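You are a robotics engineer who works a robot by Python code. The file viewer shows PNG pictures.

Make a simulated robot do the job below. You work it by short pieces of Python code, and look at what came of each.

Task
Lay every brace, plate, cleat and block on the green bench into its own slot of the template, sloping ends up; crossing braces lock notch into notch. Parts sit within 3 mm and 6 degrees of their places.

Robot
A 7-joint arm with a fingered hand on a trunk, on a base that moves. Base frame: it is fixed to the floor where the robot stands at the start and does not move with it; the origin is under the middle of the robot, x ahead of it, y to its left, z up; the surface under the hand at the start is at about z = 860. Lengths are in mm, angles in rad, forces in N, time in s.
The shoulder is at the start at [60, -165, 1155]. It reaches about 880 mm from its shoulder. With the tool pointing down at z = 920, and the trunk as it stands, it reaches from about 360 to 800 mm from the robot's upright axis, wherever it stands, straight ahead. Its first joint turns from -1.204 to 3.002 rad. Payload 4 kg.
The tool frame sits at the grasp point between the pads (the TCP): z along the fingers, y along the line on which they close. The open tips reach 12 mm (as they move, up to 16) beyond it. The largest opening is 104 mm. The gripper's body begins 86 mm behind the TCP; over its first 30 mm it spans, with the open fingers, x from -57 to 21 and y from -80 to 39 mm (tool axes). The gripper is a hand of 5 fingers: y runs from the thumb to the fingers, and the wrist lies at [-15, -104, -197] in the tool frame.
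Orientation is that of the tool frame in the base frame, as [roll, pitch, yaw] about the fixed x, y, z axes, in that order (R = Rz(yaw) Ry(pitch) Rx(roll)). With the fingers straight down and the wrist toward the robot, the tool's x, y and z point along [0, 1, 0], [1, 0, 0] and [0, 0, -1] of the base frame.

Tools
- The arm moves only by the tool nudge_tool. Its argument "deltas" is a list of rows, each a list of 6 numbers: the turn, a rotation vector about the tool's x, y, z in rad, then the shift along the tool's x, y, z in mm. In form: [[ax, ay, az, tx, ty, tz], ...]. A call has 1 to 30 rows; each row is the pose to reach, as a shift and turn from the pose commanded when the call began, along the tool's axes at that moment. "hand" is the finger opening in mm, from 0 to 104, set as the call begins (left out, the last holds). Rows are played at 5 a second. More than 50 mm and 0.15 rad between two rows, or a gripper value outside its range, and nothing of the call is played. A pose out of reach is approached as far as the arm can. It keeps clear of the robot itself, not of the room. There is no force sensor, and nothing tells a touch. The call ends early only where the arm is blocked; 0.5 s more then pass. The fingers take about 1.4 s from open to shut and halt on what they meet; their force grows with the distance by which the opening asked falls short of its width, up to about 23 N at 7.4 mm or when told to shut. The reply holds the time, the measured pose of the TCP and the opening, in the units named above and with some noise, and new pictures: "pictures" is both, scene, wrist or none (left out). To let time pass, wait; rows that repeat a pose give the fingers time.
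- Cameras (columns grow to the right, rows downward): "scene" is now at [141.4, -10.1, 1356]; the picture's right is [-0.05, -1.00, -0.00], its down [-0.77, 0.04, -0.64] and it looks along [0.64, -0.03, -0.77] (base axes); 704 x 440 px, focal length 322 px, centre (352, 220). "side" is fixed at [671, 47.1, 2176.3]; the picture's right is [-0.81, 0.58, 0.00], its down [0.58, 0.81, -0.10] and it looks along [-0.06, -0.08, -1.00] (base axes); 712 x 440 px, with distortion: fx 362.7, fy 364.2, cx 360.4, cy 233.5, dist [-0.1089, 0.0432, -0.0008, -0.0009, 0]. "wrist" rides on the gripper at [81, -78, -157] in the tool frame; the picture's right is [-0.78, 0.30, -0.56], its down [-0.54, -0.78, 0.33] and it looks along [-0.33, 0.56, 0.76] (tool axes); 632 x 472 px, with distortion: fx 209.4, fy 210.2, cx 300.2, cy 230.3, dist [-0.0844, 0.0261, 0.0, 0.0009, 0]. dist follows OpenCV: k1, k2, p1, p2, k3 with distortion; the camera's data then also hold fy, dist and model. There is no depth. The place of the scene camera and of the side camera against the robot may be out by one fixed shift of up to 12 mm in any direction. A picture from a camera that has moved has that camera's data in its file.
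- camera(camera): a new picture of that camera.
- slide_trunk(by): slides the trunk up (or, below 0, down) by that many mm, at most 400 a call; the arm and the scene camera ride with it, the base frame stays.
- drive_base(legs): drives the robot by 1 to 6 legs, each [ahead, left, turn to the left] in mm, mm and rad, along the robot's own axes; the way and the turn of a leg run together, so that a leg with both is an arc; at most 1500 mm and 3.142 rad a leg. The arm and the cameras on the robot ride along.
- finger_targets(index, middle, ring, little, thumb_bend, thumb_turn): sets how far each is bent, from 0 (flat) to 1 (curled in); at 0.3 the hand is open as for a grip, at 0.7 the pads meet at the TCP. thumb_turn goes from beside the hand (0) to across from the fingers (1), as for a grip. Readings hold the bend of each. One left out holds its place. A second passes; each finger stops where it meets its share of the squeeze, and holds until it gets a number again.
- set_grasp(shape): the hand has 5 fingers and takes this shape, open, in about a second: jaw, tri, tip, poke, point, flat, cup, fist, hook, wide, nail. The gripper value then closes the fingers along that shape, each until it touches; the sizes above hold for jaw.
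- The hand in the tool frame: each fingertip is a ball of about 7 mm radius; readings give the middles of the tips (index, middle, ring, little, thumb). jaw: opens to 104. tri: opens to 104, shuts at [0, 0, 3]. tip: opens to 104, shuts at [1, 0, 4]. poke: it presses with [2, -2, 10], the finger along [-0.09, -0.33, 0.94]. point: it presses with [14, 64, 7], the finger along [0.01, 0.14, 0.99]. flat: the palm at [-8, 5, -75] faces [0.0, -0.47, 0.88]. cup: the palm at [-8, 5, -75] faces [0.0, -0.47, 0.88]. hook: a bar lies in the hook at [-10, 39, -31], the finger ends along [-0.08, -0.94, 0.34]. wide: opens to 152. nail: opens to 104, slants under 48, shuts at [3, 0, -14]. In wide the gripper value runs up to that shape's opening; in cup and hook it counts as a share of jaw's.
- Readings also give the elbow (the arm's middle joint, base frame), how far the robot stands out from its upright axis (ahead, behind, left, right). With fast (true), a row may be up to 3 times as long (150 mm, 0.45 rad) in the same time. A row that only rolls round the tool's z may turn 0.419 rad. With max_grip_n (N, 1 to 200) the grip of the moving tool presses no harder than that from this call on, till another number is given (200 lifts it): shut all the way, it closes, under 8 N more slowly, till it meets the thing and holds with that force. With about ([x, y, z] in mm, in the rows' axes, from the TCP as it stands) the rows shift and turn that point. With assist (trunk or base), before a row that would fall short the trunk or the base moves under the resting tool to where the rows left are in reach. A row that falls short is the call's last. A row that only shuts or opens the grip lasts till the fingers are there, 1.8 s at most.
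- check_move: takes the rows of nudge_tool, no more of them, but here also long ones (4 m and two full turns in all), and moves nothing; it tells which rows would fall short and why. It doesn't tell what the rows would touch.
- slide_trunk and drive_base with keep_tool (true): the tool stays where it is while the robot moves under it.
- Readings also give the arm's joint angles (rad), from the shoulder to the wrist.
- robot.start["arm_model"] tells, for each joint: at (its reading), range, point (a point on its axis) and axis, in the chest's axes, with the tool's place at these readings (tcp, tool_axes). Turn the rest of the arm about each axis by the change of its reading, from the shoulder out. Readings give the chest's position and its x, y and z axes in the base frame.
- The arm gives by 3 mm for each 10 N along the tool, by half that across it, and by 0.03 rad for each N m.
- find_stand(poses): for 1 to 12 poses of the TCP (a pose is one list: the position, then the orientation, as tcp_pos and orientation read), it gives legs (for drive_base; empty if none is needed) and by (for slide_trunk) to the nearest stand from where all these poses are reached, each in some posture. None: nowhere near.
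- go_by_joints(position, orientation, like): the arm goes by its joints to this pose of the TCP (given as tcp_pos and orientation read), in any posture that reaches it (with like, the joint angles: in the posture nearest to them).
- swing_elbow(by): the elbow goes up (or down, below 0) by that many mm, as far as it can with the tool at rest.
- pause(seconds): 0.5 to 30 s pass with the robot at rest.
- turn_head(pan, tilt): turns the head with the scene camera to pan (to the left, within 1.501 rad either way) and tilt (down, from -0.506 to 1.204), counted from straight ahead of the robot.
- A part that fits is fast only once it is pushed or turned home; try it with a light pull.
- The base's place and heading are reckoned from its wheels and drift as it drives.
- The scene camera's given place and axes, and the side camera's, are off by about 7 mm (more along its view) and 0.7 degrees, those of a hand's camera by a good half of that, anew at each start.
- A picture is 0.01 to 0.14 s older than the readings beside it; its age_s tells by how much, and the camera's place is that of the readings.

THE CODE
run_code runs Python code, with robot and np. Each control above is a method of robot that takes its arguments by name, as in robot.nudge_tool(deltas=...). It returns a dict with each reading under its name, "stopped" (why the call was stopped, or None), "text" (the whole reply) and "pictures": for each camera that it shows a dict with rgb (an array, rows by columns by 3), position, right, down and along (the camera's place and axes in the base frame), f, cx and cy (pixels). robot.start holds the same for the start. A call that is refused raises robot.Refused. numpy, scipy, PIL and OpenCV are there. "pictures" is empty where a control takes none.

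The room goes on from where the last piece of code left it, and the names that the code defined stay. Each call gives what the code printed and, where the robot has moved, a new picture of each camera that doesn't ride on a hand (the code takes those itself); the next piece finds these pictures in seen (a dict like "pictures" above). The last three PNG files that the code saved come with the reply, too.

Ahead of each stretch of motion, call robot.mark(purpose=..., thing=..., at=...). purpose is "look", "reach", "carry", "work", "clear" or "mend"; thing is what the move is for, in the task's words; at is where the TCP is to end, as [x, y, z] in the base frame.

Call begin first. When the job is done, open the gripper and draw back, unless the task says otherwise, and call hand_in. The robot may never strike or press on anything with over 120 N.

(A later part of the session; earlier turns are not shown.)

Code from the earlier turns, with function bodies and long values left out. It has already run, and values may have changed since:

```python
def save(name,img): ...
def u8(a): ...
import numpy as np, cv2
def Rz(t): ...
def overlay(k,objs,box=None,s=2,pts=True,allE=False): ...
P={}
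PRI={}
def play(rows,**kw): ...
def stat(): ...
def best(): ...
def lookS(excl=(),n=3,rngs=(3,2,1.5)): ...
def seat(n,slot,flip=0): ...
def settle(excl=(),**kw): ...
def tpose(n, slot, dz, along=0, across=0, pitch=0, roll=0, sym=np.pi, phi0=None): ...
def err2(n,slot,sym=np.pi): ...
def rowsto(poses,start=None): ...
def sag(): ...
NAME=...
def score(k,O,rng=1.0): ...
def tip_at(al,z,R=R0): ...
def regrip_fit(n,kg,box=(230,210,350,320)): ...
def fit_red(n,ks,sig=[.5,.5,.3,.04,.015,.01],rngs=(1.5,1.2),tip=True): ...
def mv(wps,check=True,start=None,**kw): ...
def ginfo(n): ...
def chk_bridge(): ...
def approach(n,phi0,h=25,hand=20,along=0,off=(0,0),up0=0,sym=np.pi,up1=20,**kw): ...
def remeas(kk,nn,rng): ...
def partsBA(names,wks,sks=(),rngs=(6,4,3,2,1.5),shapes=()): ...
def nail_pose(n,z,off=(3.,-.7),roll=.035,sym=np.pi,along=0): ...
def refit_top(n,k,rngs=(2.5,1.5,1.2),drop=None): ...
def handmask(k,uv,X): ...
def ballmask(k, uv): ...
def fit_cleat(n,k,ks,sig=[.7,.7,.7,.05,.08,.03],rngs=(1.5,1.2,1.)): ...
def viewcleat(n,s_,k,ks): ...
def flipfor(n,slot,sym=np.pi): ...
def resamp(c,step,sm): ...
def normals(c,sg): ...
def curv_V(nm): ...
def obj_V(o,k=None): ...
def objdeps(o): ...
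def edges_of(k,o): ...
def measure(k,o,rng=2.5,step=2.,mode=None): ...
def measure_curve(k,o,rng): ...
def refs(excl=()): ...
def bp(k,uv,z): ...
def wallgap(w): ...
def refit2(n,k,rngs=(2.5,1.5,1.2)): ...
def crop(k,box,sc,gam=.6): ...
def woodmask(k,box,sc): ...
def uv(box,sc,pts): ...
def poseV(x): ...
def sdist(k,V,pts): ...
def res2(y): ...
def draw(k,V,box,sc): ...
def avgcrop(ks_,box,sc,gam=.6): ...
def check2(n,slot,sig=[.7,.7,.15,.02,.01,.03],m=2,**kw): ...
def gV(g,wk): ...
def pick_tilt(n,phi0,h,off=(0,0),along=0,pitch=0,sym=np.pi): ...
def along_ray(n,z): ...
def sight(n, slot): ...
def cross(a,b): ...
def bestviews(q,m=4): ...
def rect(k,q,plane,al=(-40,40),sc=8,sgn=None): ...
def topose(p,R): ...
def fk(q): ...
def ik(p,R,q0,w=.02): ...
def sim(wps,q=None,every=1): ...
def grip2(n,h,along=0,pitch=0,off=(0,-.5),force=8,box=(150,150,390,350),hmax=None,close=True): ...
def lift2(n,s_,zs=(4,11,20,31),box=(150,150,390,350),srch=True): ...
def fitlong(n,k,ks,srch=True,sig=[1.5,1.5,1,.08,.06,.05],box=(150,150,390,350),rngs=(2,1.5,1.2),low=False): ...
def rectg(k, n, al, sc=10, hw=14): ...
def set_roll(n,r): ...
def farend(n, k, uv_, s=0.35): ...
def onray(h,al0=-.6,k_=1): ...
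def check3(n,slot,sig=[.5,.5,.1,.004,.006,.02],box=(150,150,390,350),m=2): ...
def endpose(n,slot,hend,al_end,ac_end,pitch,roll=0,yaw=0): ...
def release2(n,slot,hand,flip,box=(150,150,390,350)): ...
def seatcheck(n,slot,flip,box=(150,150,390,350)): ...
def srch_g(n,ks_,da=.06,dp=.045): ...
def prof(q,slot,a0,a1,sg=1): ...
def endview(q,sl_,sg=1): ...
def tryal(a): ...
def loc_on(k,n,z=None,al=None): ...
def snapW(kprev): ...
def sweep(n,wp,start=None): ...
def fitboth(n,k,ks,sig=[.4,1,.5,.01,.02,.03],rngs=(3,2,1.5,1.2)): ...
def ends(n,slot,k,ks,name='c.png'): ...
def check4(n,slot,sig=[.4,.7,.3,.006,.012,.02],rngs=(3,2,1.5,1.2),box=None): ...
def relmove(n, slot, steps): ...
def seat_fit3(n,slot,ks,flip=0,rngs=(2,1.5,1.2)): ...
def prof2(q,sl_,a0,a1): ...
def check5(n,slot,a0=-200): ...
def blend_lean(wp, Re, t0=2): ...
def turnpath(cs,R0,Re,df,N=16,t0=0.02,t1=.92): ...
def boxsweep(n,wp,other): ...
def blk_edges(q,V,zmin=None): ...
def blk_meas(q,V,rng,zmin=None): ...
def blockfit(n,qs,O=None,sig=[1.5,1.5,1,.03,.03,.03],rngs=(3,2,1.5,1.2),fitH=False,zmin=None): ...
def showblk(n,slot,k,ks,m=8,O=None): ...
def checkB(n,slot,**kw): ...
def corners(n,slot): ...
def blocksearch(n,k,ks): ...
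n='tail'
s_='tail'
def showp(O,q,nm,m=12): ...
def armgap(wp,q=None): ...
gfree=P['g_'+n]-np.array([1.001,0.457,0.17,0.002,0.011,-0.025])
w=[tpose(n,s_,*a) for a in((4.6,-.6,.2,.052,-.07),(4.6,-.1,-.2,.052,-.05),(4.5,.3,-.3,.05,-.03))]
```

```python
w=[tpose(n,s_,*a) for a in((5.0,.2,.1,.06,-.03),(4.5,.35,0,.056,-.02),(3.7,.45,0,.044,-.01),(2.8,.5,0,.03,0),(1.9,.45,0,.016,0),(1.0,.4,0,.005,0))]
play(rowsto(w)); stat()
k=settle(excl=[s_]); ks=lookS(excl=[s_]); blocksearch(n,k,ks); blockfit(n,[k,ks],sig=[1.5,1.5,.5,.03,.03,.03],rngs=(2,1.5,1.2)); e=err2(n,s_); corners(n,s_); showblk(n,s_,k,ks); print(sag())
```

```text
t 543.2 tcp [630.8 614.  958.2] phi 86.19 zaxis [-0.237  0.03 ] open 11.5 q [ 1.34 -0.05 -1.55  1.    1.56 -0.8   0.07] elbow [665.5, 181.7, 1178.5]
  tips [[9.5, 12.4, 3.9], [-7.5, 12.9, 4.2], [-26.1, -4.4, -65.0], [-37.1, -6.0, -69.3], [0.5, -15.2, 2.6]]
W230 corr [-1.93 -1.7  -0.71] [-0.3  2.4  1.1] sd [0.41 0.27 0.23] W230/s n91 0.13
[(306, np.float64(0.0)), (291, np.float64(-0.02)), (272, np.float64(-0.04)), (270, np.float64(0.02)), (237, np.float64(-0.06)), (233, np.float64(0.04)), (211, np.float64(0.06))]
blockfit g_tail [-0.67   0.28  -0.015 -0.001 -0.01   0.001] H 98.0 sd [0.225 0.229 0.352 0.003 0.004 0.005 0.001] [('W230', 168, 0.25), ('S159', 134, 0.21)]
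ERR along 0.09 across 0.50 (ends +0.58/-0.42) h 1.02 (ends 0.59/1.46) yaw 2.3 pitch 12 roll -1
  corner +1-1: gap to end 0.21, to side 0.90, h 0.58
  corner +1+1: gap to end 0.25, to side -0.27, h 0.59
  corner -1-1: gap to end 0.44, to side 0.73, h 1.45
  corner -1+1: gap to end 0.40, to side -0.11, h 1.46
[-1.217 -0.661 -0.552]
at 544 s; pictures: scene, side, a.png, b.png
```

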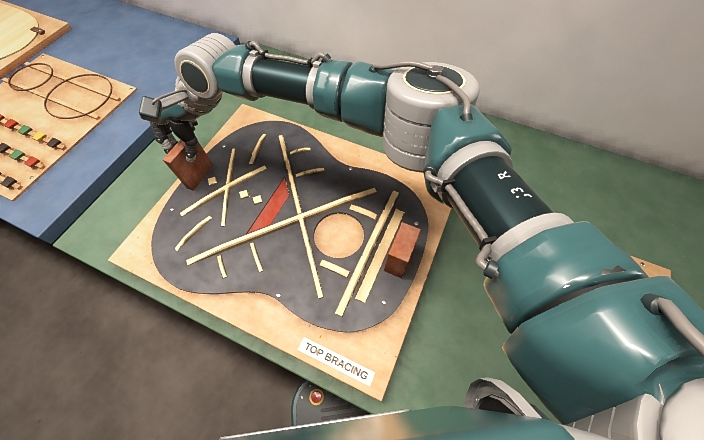

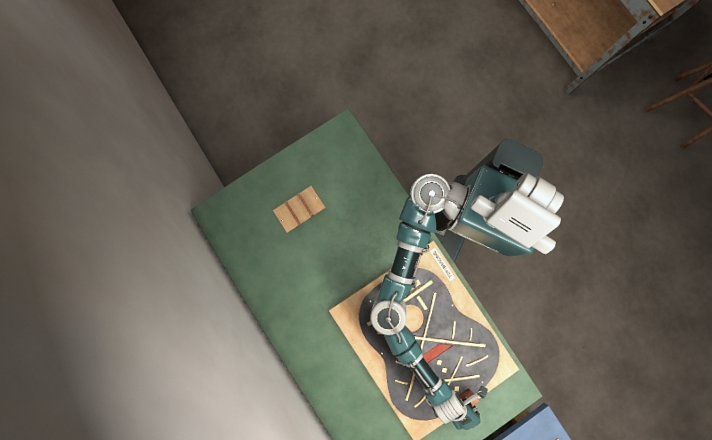

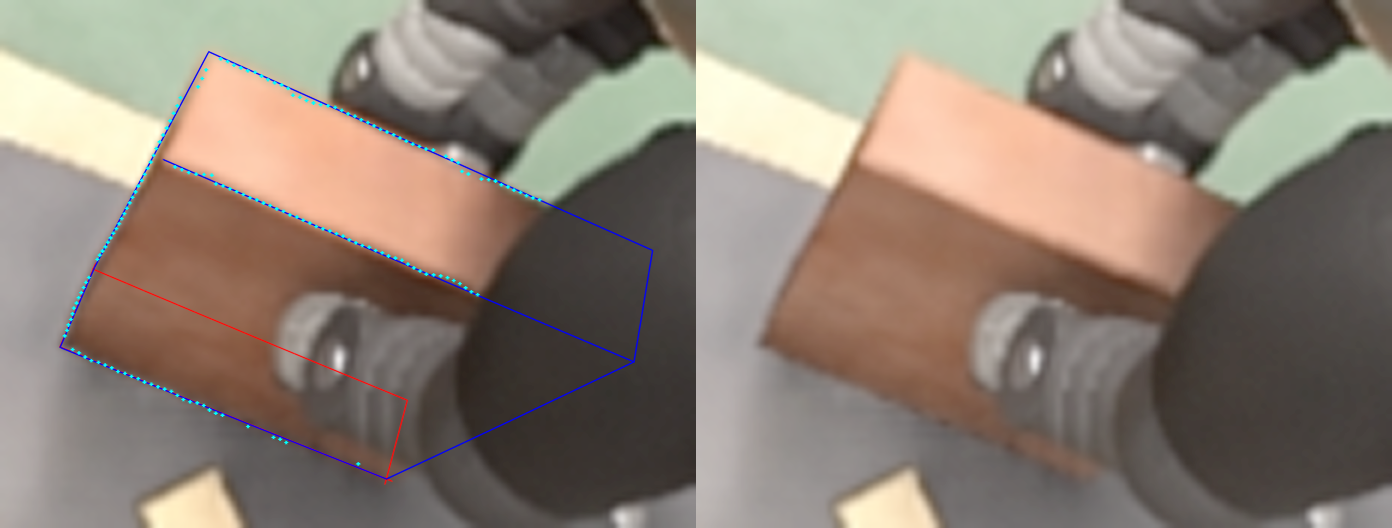

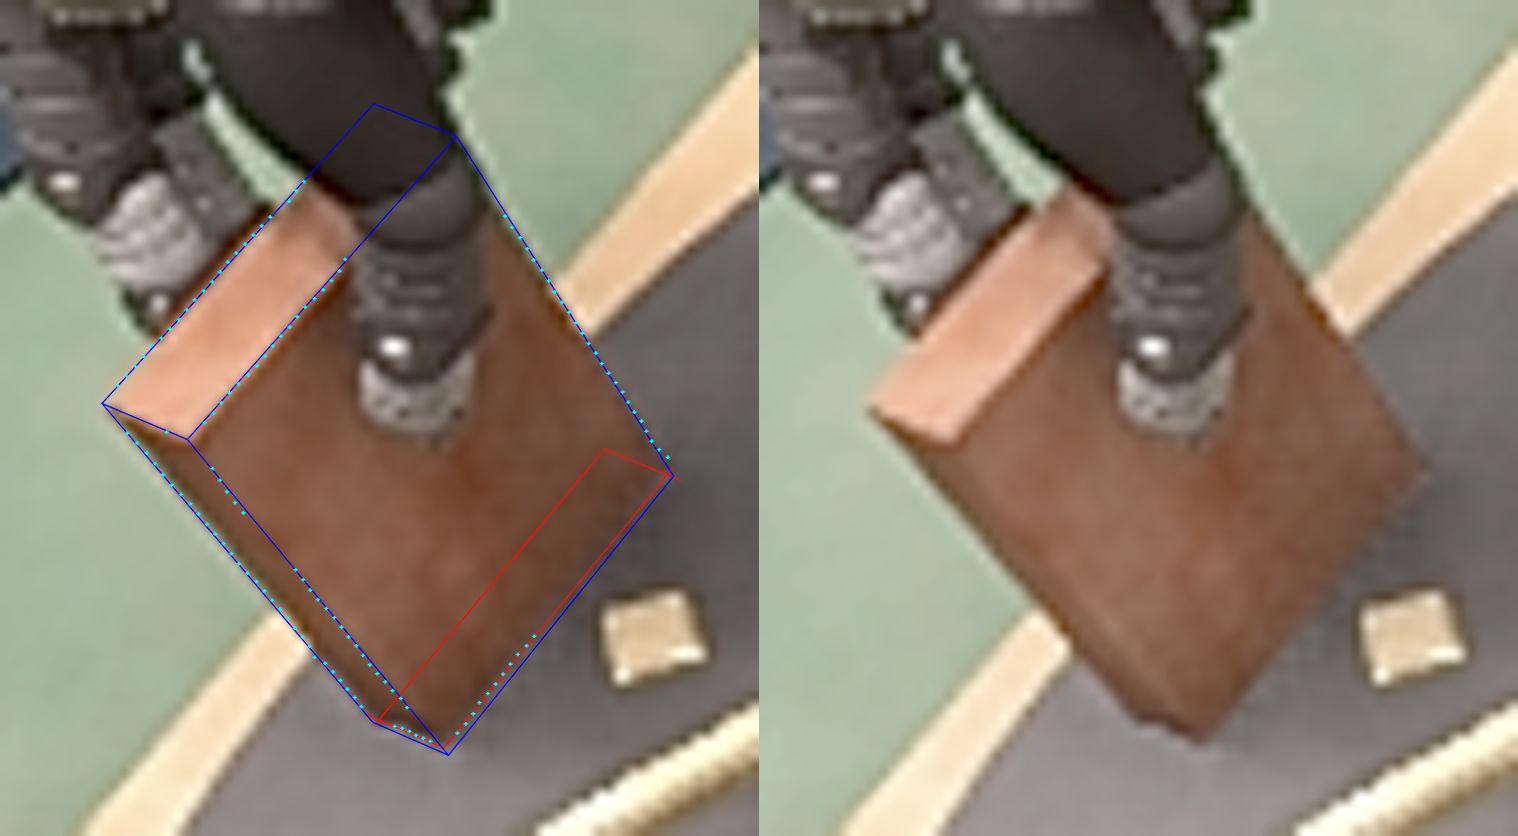

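```python
play(rowsto([tpose(n,s_,.2,.1,.4,.006,0)]))
robot.mark(purpose='clear',thing=NAME[n],at=list(best()[0]+[0,0,70]))
play([[0,0,0,0,0,0]],hand=50); stat()
k=settle(excl=[s_]); ks=lookS(excl=[s_]); O=seat(n,s_,0)
blockfit(n,[k,ks],O=O,sig=[1,1,.03,3,.05,.05],rngs=(2,1.5,1.2),zmin=P['tz'][0]+4.3); showblk(n,s_,k,ks,O=O)
```

```text
t 546.0 tcp [630.8 615.5 961.1] phi 86.26 zaxis [-0.243  0.029] open 49.5 q [ 1.34 -0.06 -1.54  0.99  1.57 -0.8   0.05] elbow [664.1, 185.4, 1180.5]
  tips [[9.1, 31.8, 4.2], [-7.9, 31.7, 4.1], [-24.0, -6.5, -55.4], [-36.1, -8.1, -63.0], [-0.6, -32.8, 2.9]]
W231 corr [-1.74 -2.51 -1.24] [-0.5  2.3  1.5] sd [0.41 0.27 0.23] W231/s n92 0.15
blockfit o_tail@s [-0.21  -0.304 -0.006  0.124  0.068 -0.004] H 98.0 sd [0.265 0.656 0.006 0.516 0.007 0.005 0.001] [('W231', 125, 0.17), ('S160', 118, 0.18)]
at 547 s; pictures: scene, side, a.png, b.png
```

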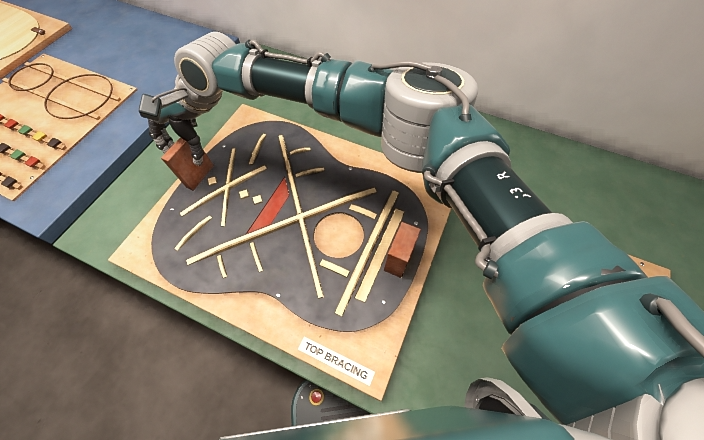

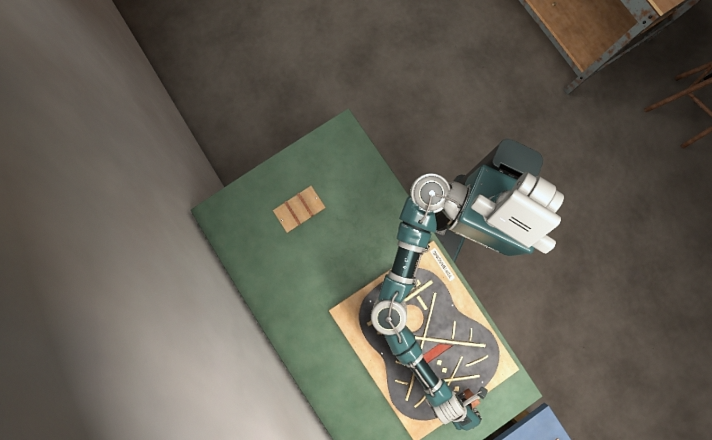

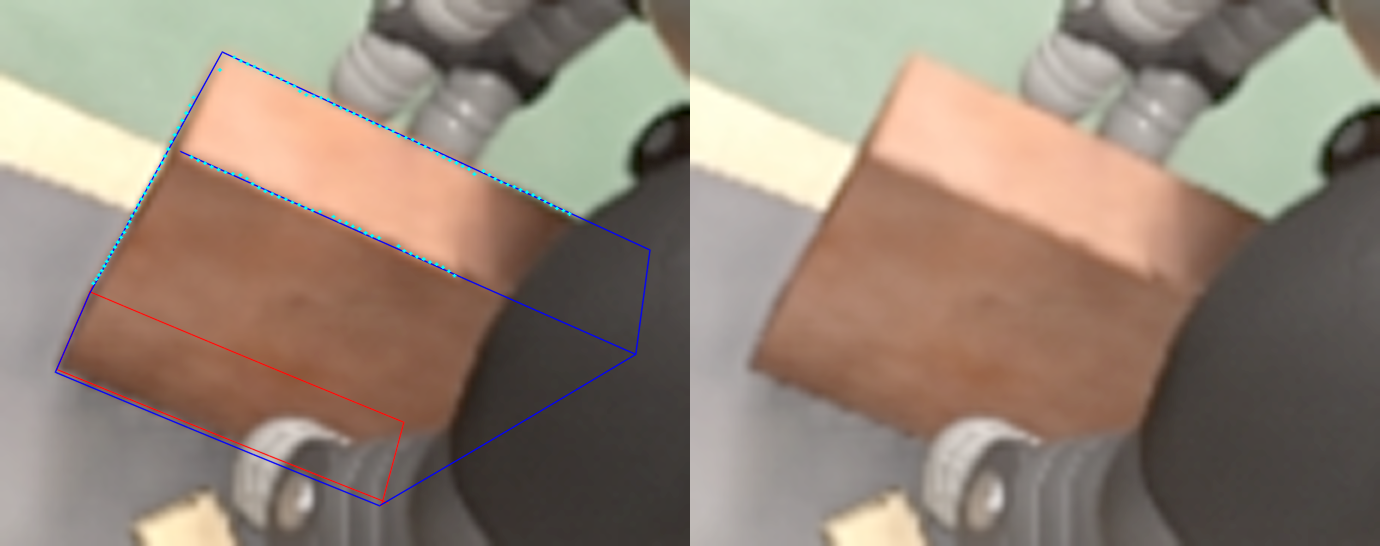

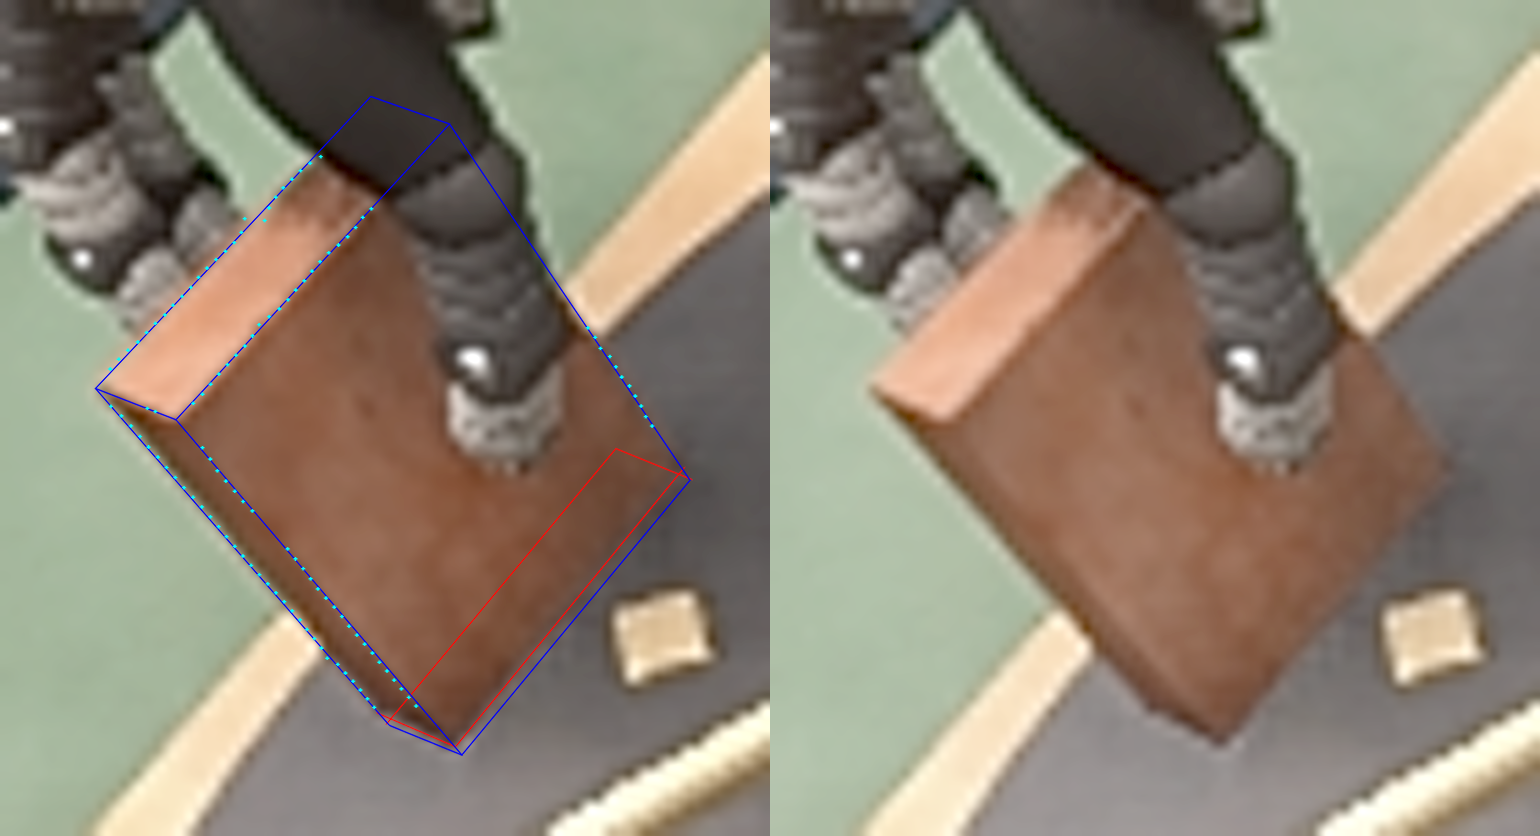

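```python
k=settle(excl=[s_]); ks=lookS(excl=[s_])
blockfit(n,[k,ks],O=O,sig=[1,1,.03,3,.05,.05],rngs=(2,1.5,1.2),zmin=P['tz'][0]+4.3); print(P['o_'+O[1]]-PRI['o_'+O[1]][0]); stat()
sv=P['o_'+O[1]].copy(); P['o_'+O[1]][:]=PRI['o_'+O[1]][0]
b=[150,130,220,200]
save('a.png',np.hstack([u8(255*(overlay(q,[O],b,10)/255.)**.7) for q in ('S159',ks)]))
P['o_'+O[1]][:]=sv
p,R=best(); V=obj_V(O,k); print(((V-p)@R).round(1)); print(p)
```

```text
W232 corr [-1.75 -2.51 -1.27] [-0.5  2.2  1.4] sd [0.41 0.27 0.23] W232/s n100 0.11
blockfit o_tail@s [-0.018 -0.374  0.005 -0.019 -0.004 -0.002] H 98.0 sd [0.279 0.655 0.006 0.517 0.007 0.005 0.001] [('W232', 132, 0.24), ('S161', 119, 0.19)]
[-0.228 -0.678 -0.001  0.105  0.064 -0.005]
t 547.0 tcp [630.8 615.6 961.2] phi 86.32 zaxis [-0.243  0.029] open 49.5 q [ 1.34 -0.06 -1.54  0.99  1.57 -0.8   0.06] elbow [665.9, 183.1, 1178.5]
  tips [[9.1, 31.8, 4.2], [-7.9, 31.7, 4.1], [-24.0, -6.1, -55.4], [-36.1, -8.1, -63.0], [-0.6, -32.8, 2.9]]
[[-55.4   6.8  68.9]
 [ 14.4   5.1  86.2]
 [ 14.4 -12.8  84.7]
 [-55.5 -11.1  67.5]
 [-31.8  14.4 -25.9]
 [ 38.1  12.7  -8.6]
 [ 38.   -5.2 -10.1]
 [-31.9  -3.4 -27.3]]
[631.538 613.259 959.27 ]
at 547 s; pictures: scene, side, a.png
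```

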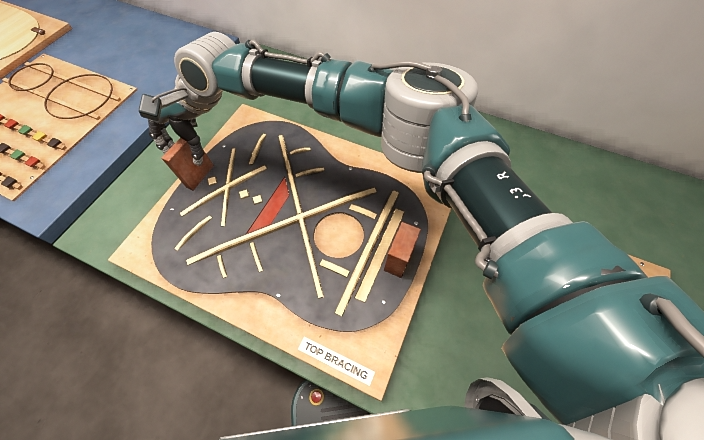

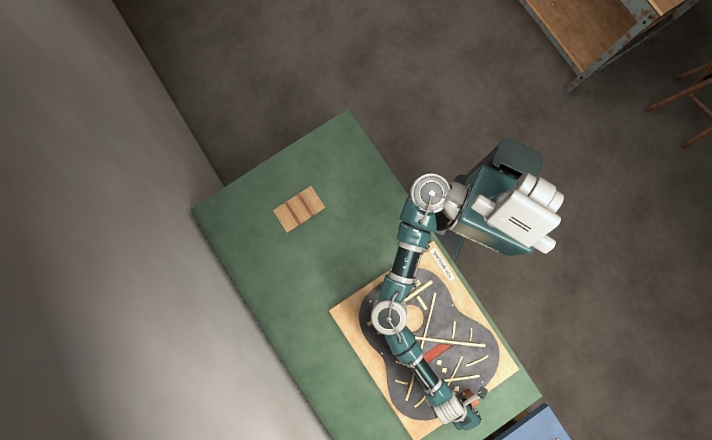

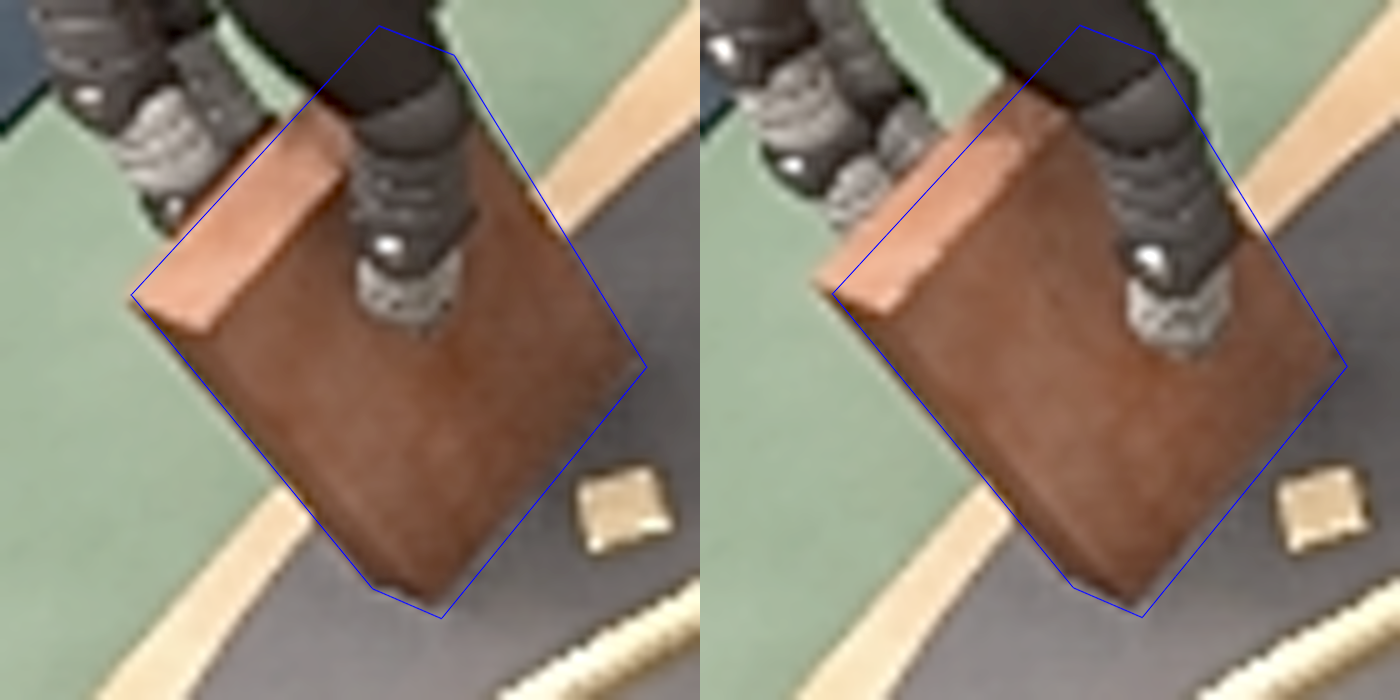

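```python
p,R=best(); Ro=Rz(P['s_'+s_][2]); ex=max([Ro[:,0],-Ro[:,0]],key=lambda a:a@R[:,0]); ey=np.cross([0,0,-1],ex); print(ey)
robot.mark(purpose='mend',thing=NAME[n],at=list(p-ey*16.5))
play(rowsto([(p-ey*t,R) for t in (4,9,12.5,14.3,15.6,16.5)])); stat()
k=settle(excl=[s_]); ks=lookS(excl=[s_]); sv=P['o_'+O[1]].copy(); res=[]
for rl in np.arange(-.06,.081,.02):
    P['o_'+O[1]][:]=PRI['o_'+O[1]][0]; P['o_'+O[1]][4]=rl; res.append((sum(len(blk_meas(q,obj_V(O,q),.9,P['tz'][0]+4.3)) for q in(k,ks)),round(rl,2)))
print(res); P['o_'+O[1]][4]=max(res)[1]
blockfit(n,[k,ks],O=O,sig=[.4,.4,.01,2,.05,.05],rngs=(2,1.5,1.2),zmin=P['tz'][0]+4.3); print(P['o_'+O[1]]-PRI['o_'+O[1]][0]); showblk(n,s_,k,ks,O=O)
p,R=best(); print(((obj_V(O,k)-p)@R).round(1)[4:])
```

```text
[0.036 0.999 0.   ]
t 548.7 tcp [631.6 599.6 960.9] phi 86.29 zaxis [-0.241  0.031] open 49.5 q [ 1.36  0.   -1.58  1.09  1.57 -0.78  0.11] elbow [679.3, 168.5, 1186.3]
  tips [[9.1, 31.8, 4.2], [-7.9, 31.7, 4.1], [-23.7, -7.3, -56.4], [-36.1, -8.1, -63.0], [-0.6, -32.8, 2.9]]
W233 corr [-1.42 -1.1  -0.67] [-0.2  1.6  1.2] sd [0.41 0.3  0.2 ] W233/s n76 0.13
[(65, np.float64(-0.06)), (52, np.float64(-0.04)), (38, np.float64(-0.02)), (34, np.float64(0.0)), (35, np.float64(0.02)), (33, np.float64(0.04)), (32, np.float64(0.06)), (32, np.float64(0.08))]
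blockfit o_tail@s [-0.075 -0.092  0.003  0.474 -0.063 -0.01 ] H 98.0 sd [0.248 0.364 0.005 0.612 0.005 0.004 0.001] [('W233', 126, 0.24), ('S162', 88, 0.2)]
[-0.075 -0.092  0.003  0.474 -0.123 -0.01 ]
[[-31.3  13.9 -26.3]
 [ 38.6  11.8  -9.5]
 [ 37.7  -6.   -7.8]
 [-32.3  -3.9 -24.6]]
at 549 s; pictures: scene, side, a.png, b.png
```

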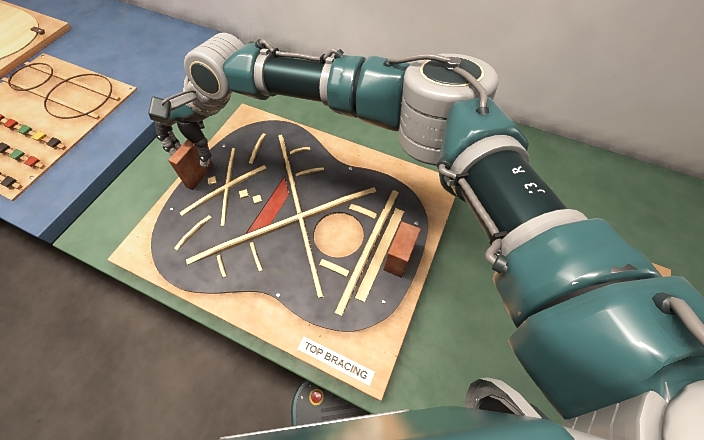

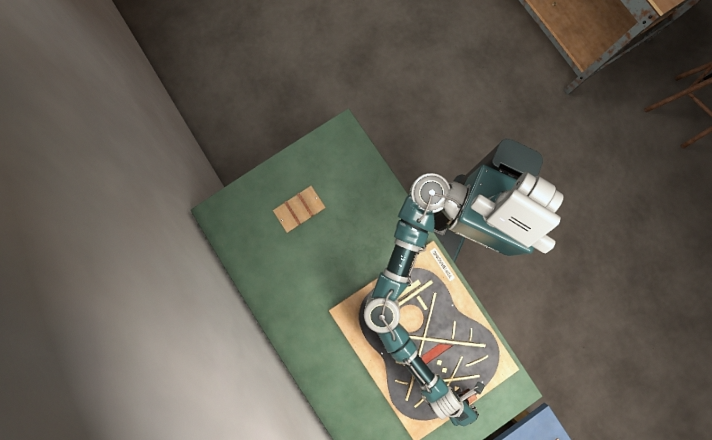

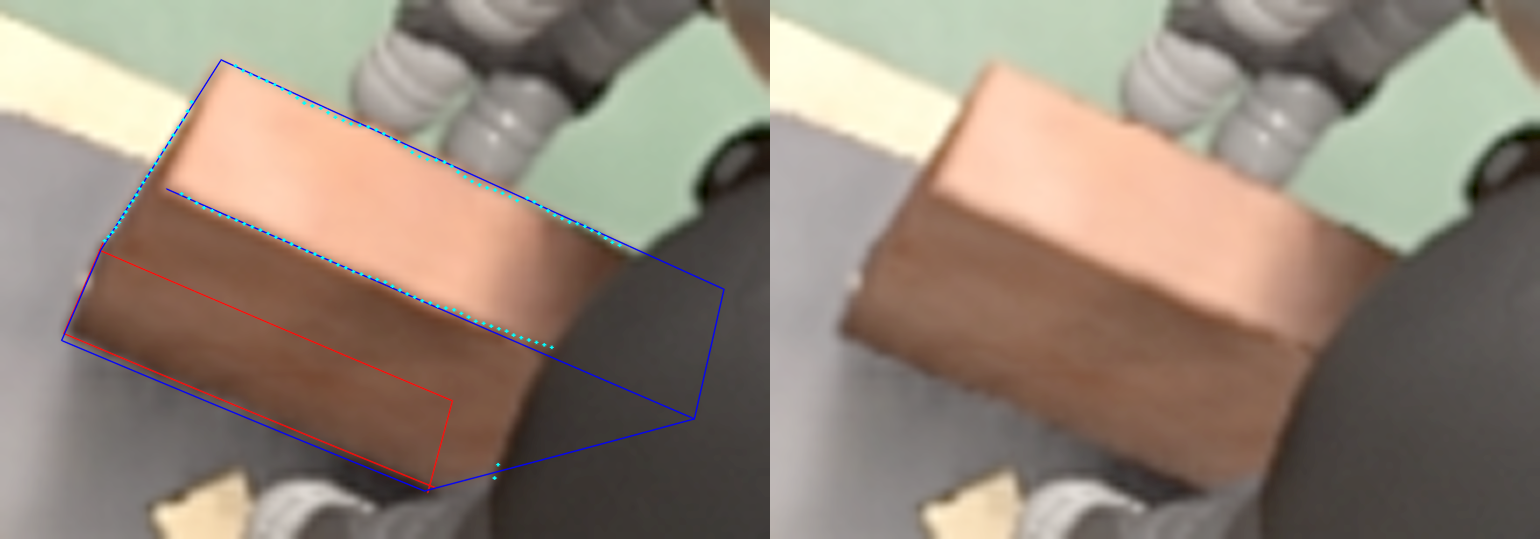

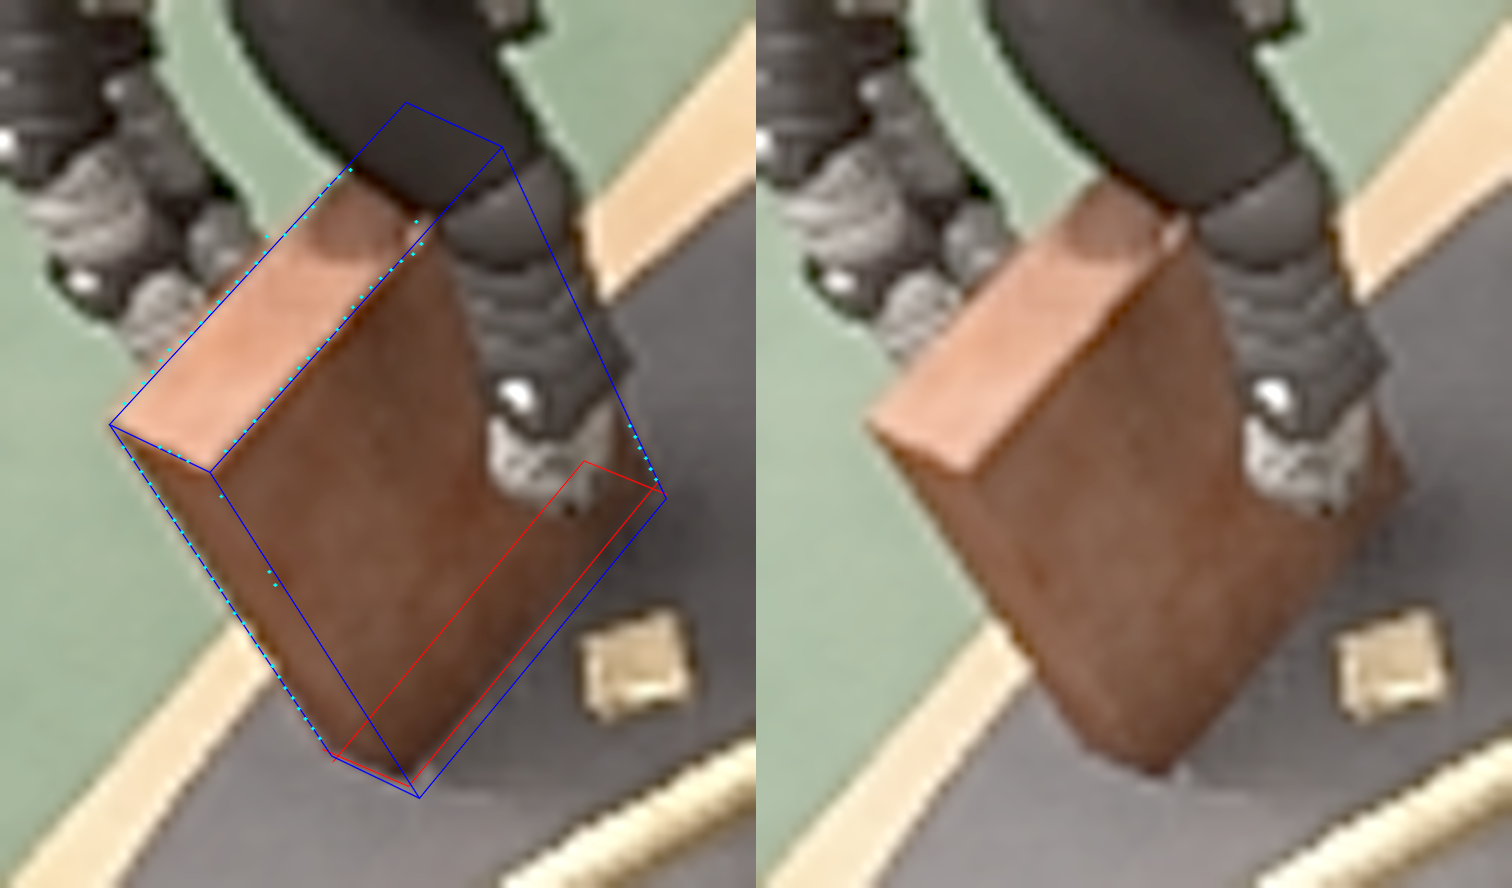

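```python
p,R=best()
robot.mark(purpose='mend',thing=NAME[n],at=list(p+ey*11.5))
play(rowsto([(p+ey*t,R) for t in (2,5,8,10.3,11.5)])); stat()
def tailfit():
    k=settle(excl=[s_]); ks=lookS(excl=[s_]); res=[]
    for rl in np.arange(-.14,.141,.02):
        P['o_'+O[1]][:]=PRI['o_'+O[1]][0]; P['o_'+O[1]][4]=rl; res.append((sum(len(blk_meas(q,obj_V(O,q),.9,P['tz'][0]+4.3)) for q in(k,ks)),round(float(rl),2)))
    print(sorted(res)[-4:]); P['o_'+O[1]][4]=max(res)[1]
    blockfit(n,[k,ks],O=O,sig=[.4,.4,.01,2,.05,.05],rngs=(2,1.5,1.2),zmin=P['tz'][0]+4.3); print('seat',P['o_'+O[1]]-PRI['o_'+O[1]][0]); showblk(n,s_,k,ks,O=O)
    p,R=best(); print(((obj_V(O,k)-p)@R).round(1)[4:], 'sag',sag()); return k,ks
k,ks=tailfit()
```

```text
t 550.5 tcp [632.2 610.3 960.5] phi 86.33 zaxis [-0.244  0.028] open 49.5 q [ 1.36 -0.04 -1.57  1.02  1.58 -0.79  0.07] elbow [671.7, 180.6, 1186.9]
  tips [[9.1, 31.8, 4.2], [-7.9, 31.7, 4.1], [-24.1, -7.0, -54.8], [-36.1, -8.1, -63.0], [-0.6, -32.8, 2.9]]
W234 corr [-0.8  -1.85 -0.79] [-0.5  0.8  1.9] sd [0.41 0.28 0.21] W234/s n86 0.14
[(98, -0.06), (118, 0.02), (159, -0.02), (233, 0.0)]
blockfit o_tail@s [-0.079 -0.05   0.003 -0.71  -0.001 -0.008] H 98.0 sd [0.226 0.36  0.005 0.516 0.005 0.004 0.001] [('W234', 130, 0.25), ('S163', 105, 0.14)]
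seat [-0.079 -0.05   0.003 -0.71  -0.001 -0.008]
[[-31.6  14.6 -25.5]
 [ 38.2  12.6  -8.3]
 [ 37.8  -5.3  -8.6]
 [-32.1  -3.3 -25.8]] sag [0.452 0.055 2.013]
at 551 s; pictures: scene, side, a.png, b.png
```

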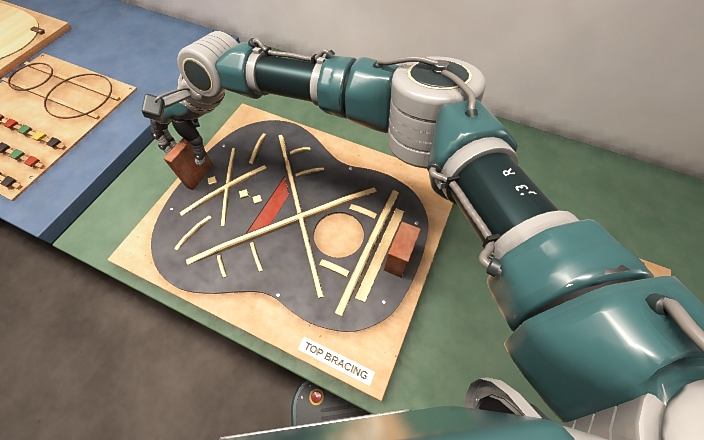

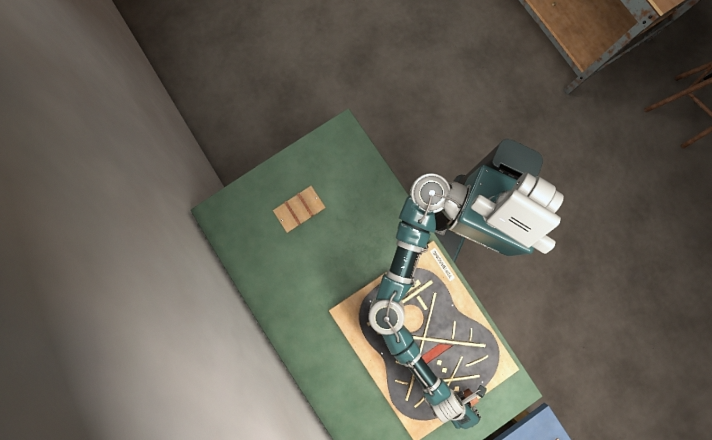

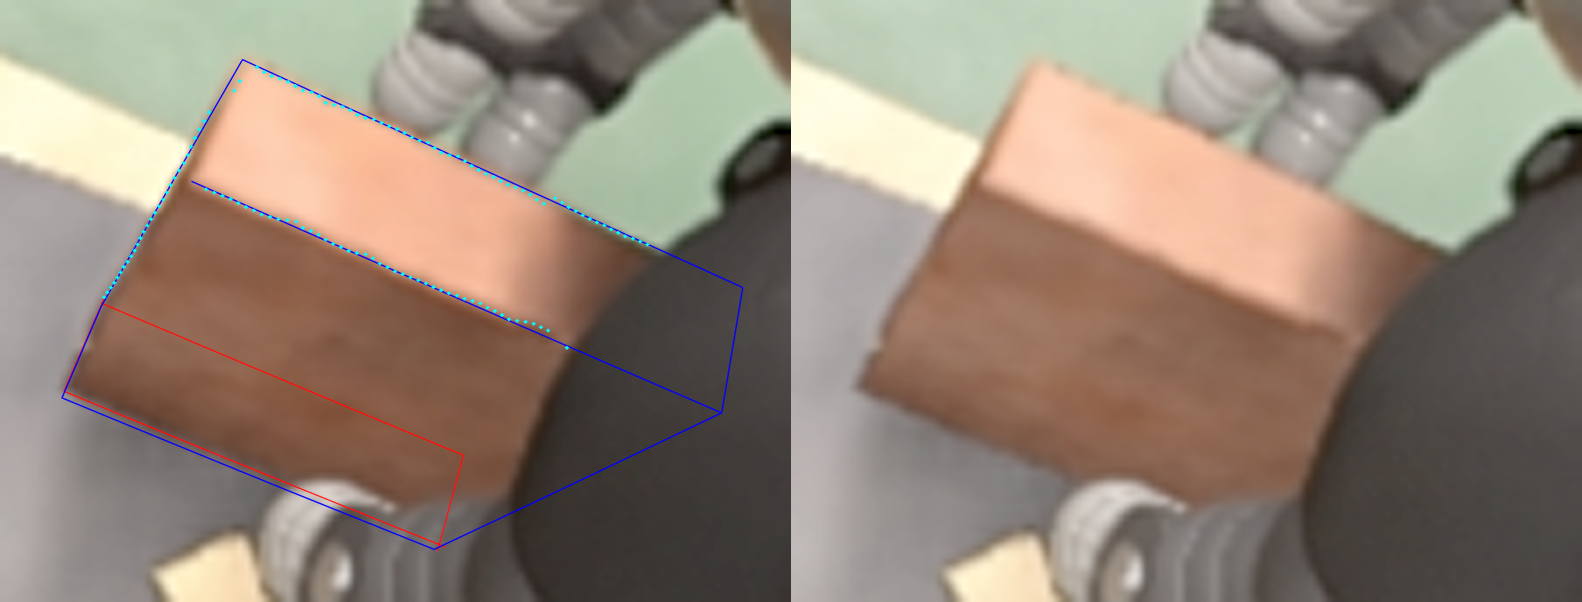

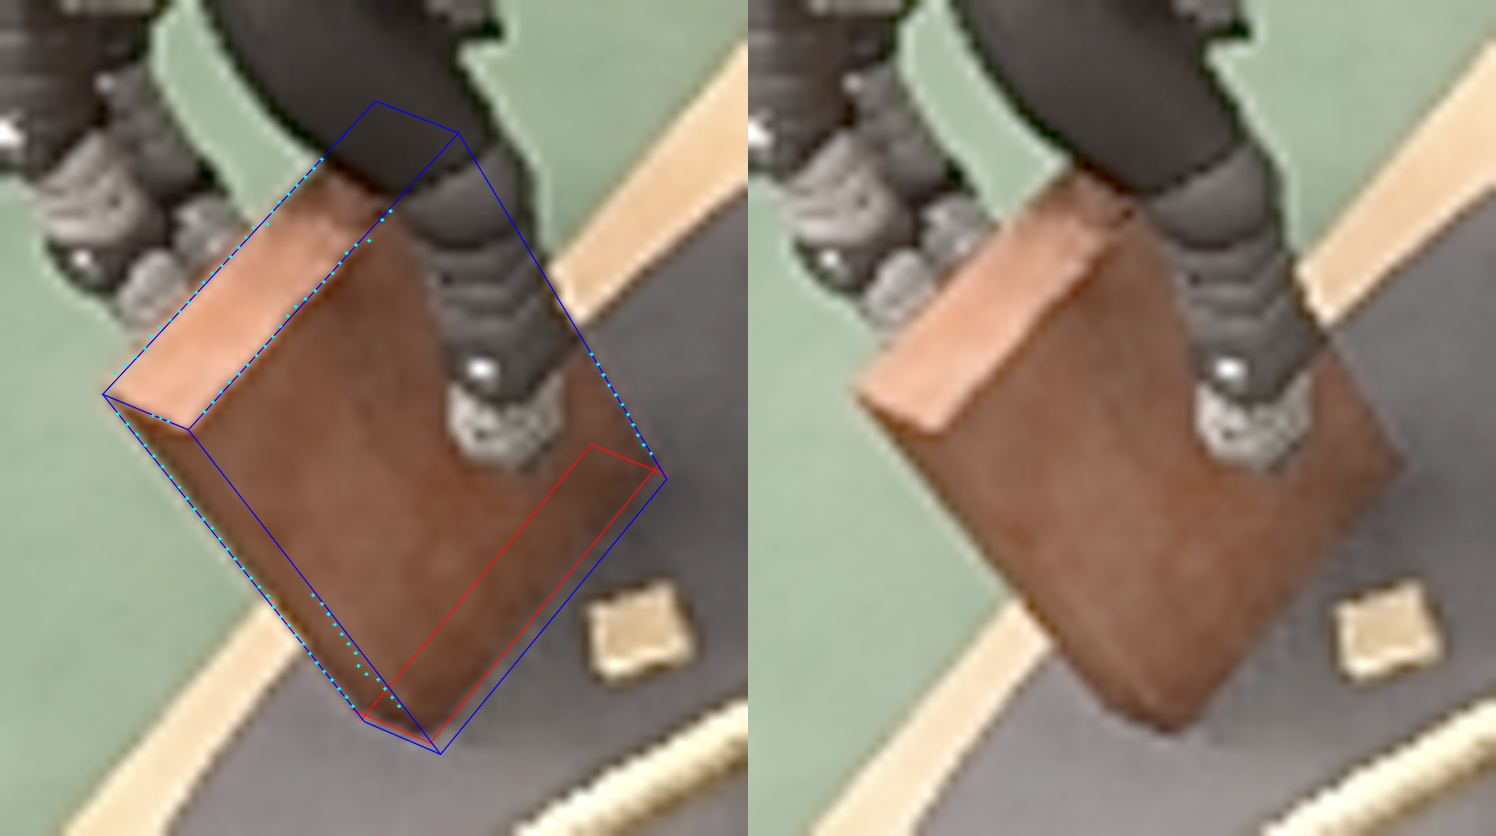

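```python
p,R=best()
robot.mark(purpose='clear',thing=NAME[n],at=list(p+[0,0,75]))
play(rowsto([(p+[0,0,z],R) for z in (2,5,10,19,33,50,65,75)])); stat()
k,ks=tailfit()
```

```text
t 553.0 tcp [ 631.2  609.8 1033.4] phi 86.33 zaxis [-0.246  0.028] open 49.5 q [ 1.47 -0.02 -1.52  1.08  1.62 -0.89  0.14] elbow [679.0, 177.1, 1226.5]
  tips [[9.1, 31.8, 4.2], [-7.9, 31.7, 4.1], [-24.1, -7.0, -54.8], [-36.1, -8.1, -63.0], [-0.6, -32.8, 2.9]]
W235 corr [-1.32 -2.89 -0.45] [-2.2  2.   2.9] sd [0.45 0.35 0.21] W235/s n111 0.15
[(126, -0.02), (144, 0.04), (214, 0.0), (266, 0.02)]
blockfit o_tail@s [-0.081 -0.104  0.001 -0.49  -0.003 -0.004] H 98.0 sd [0.26  0.363 0.005 0.416 0.004 0.004 0.001] [('W235', 123, 0.38), ('S164', 149, 0.22)]
seat [-0.081 -0.104  0.001 -0.49   0.017 -0.004]
[[-49.   14.7  44. ]
 [ 20.8  12.7  61.7]
 [ 20.4  -5.2  61.1]
 [-49.3  -3.2  43.5]] sag [-0.155 -0.144  0.015]
at 554 s; pictures: scene, side, a.png, b.png
```

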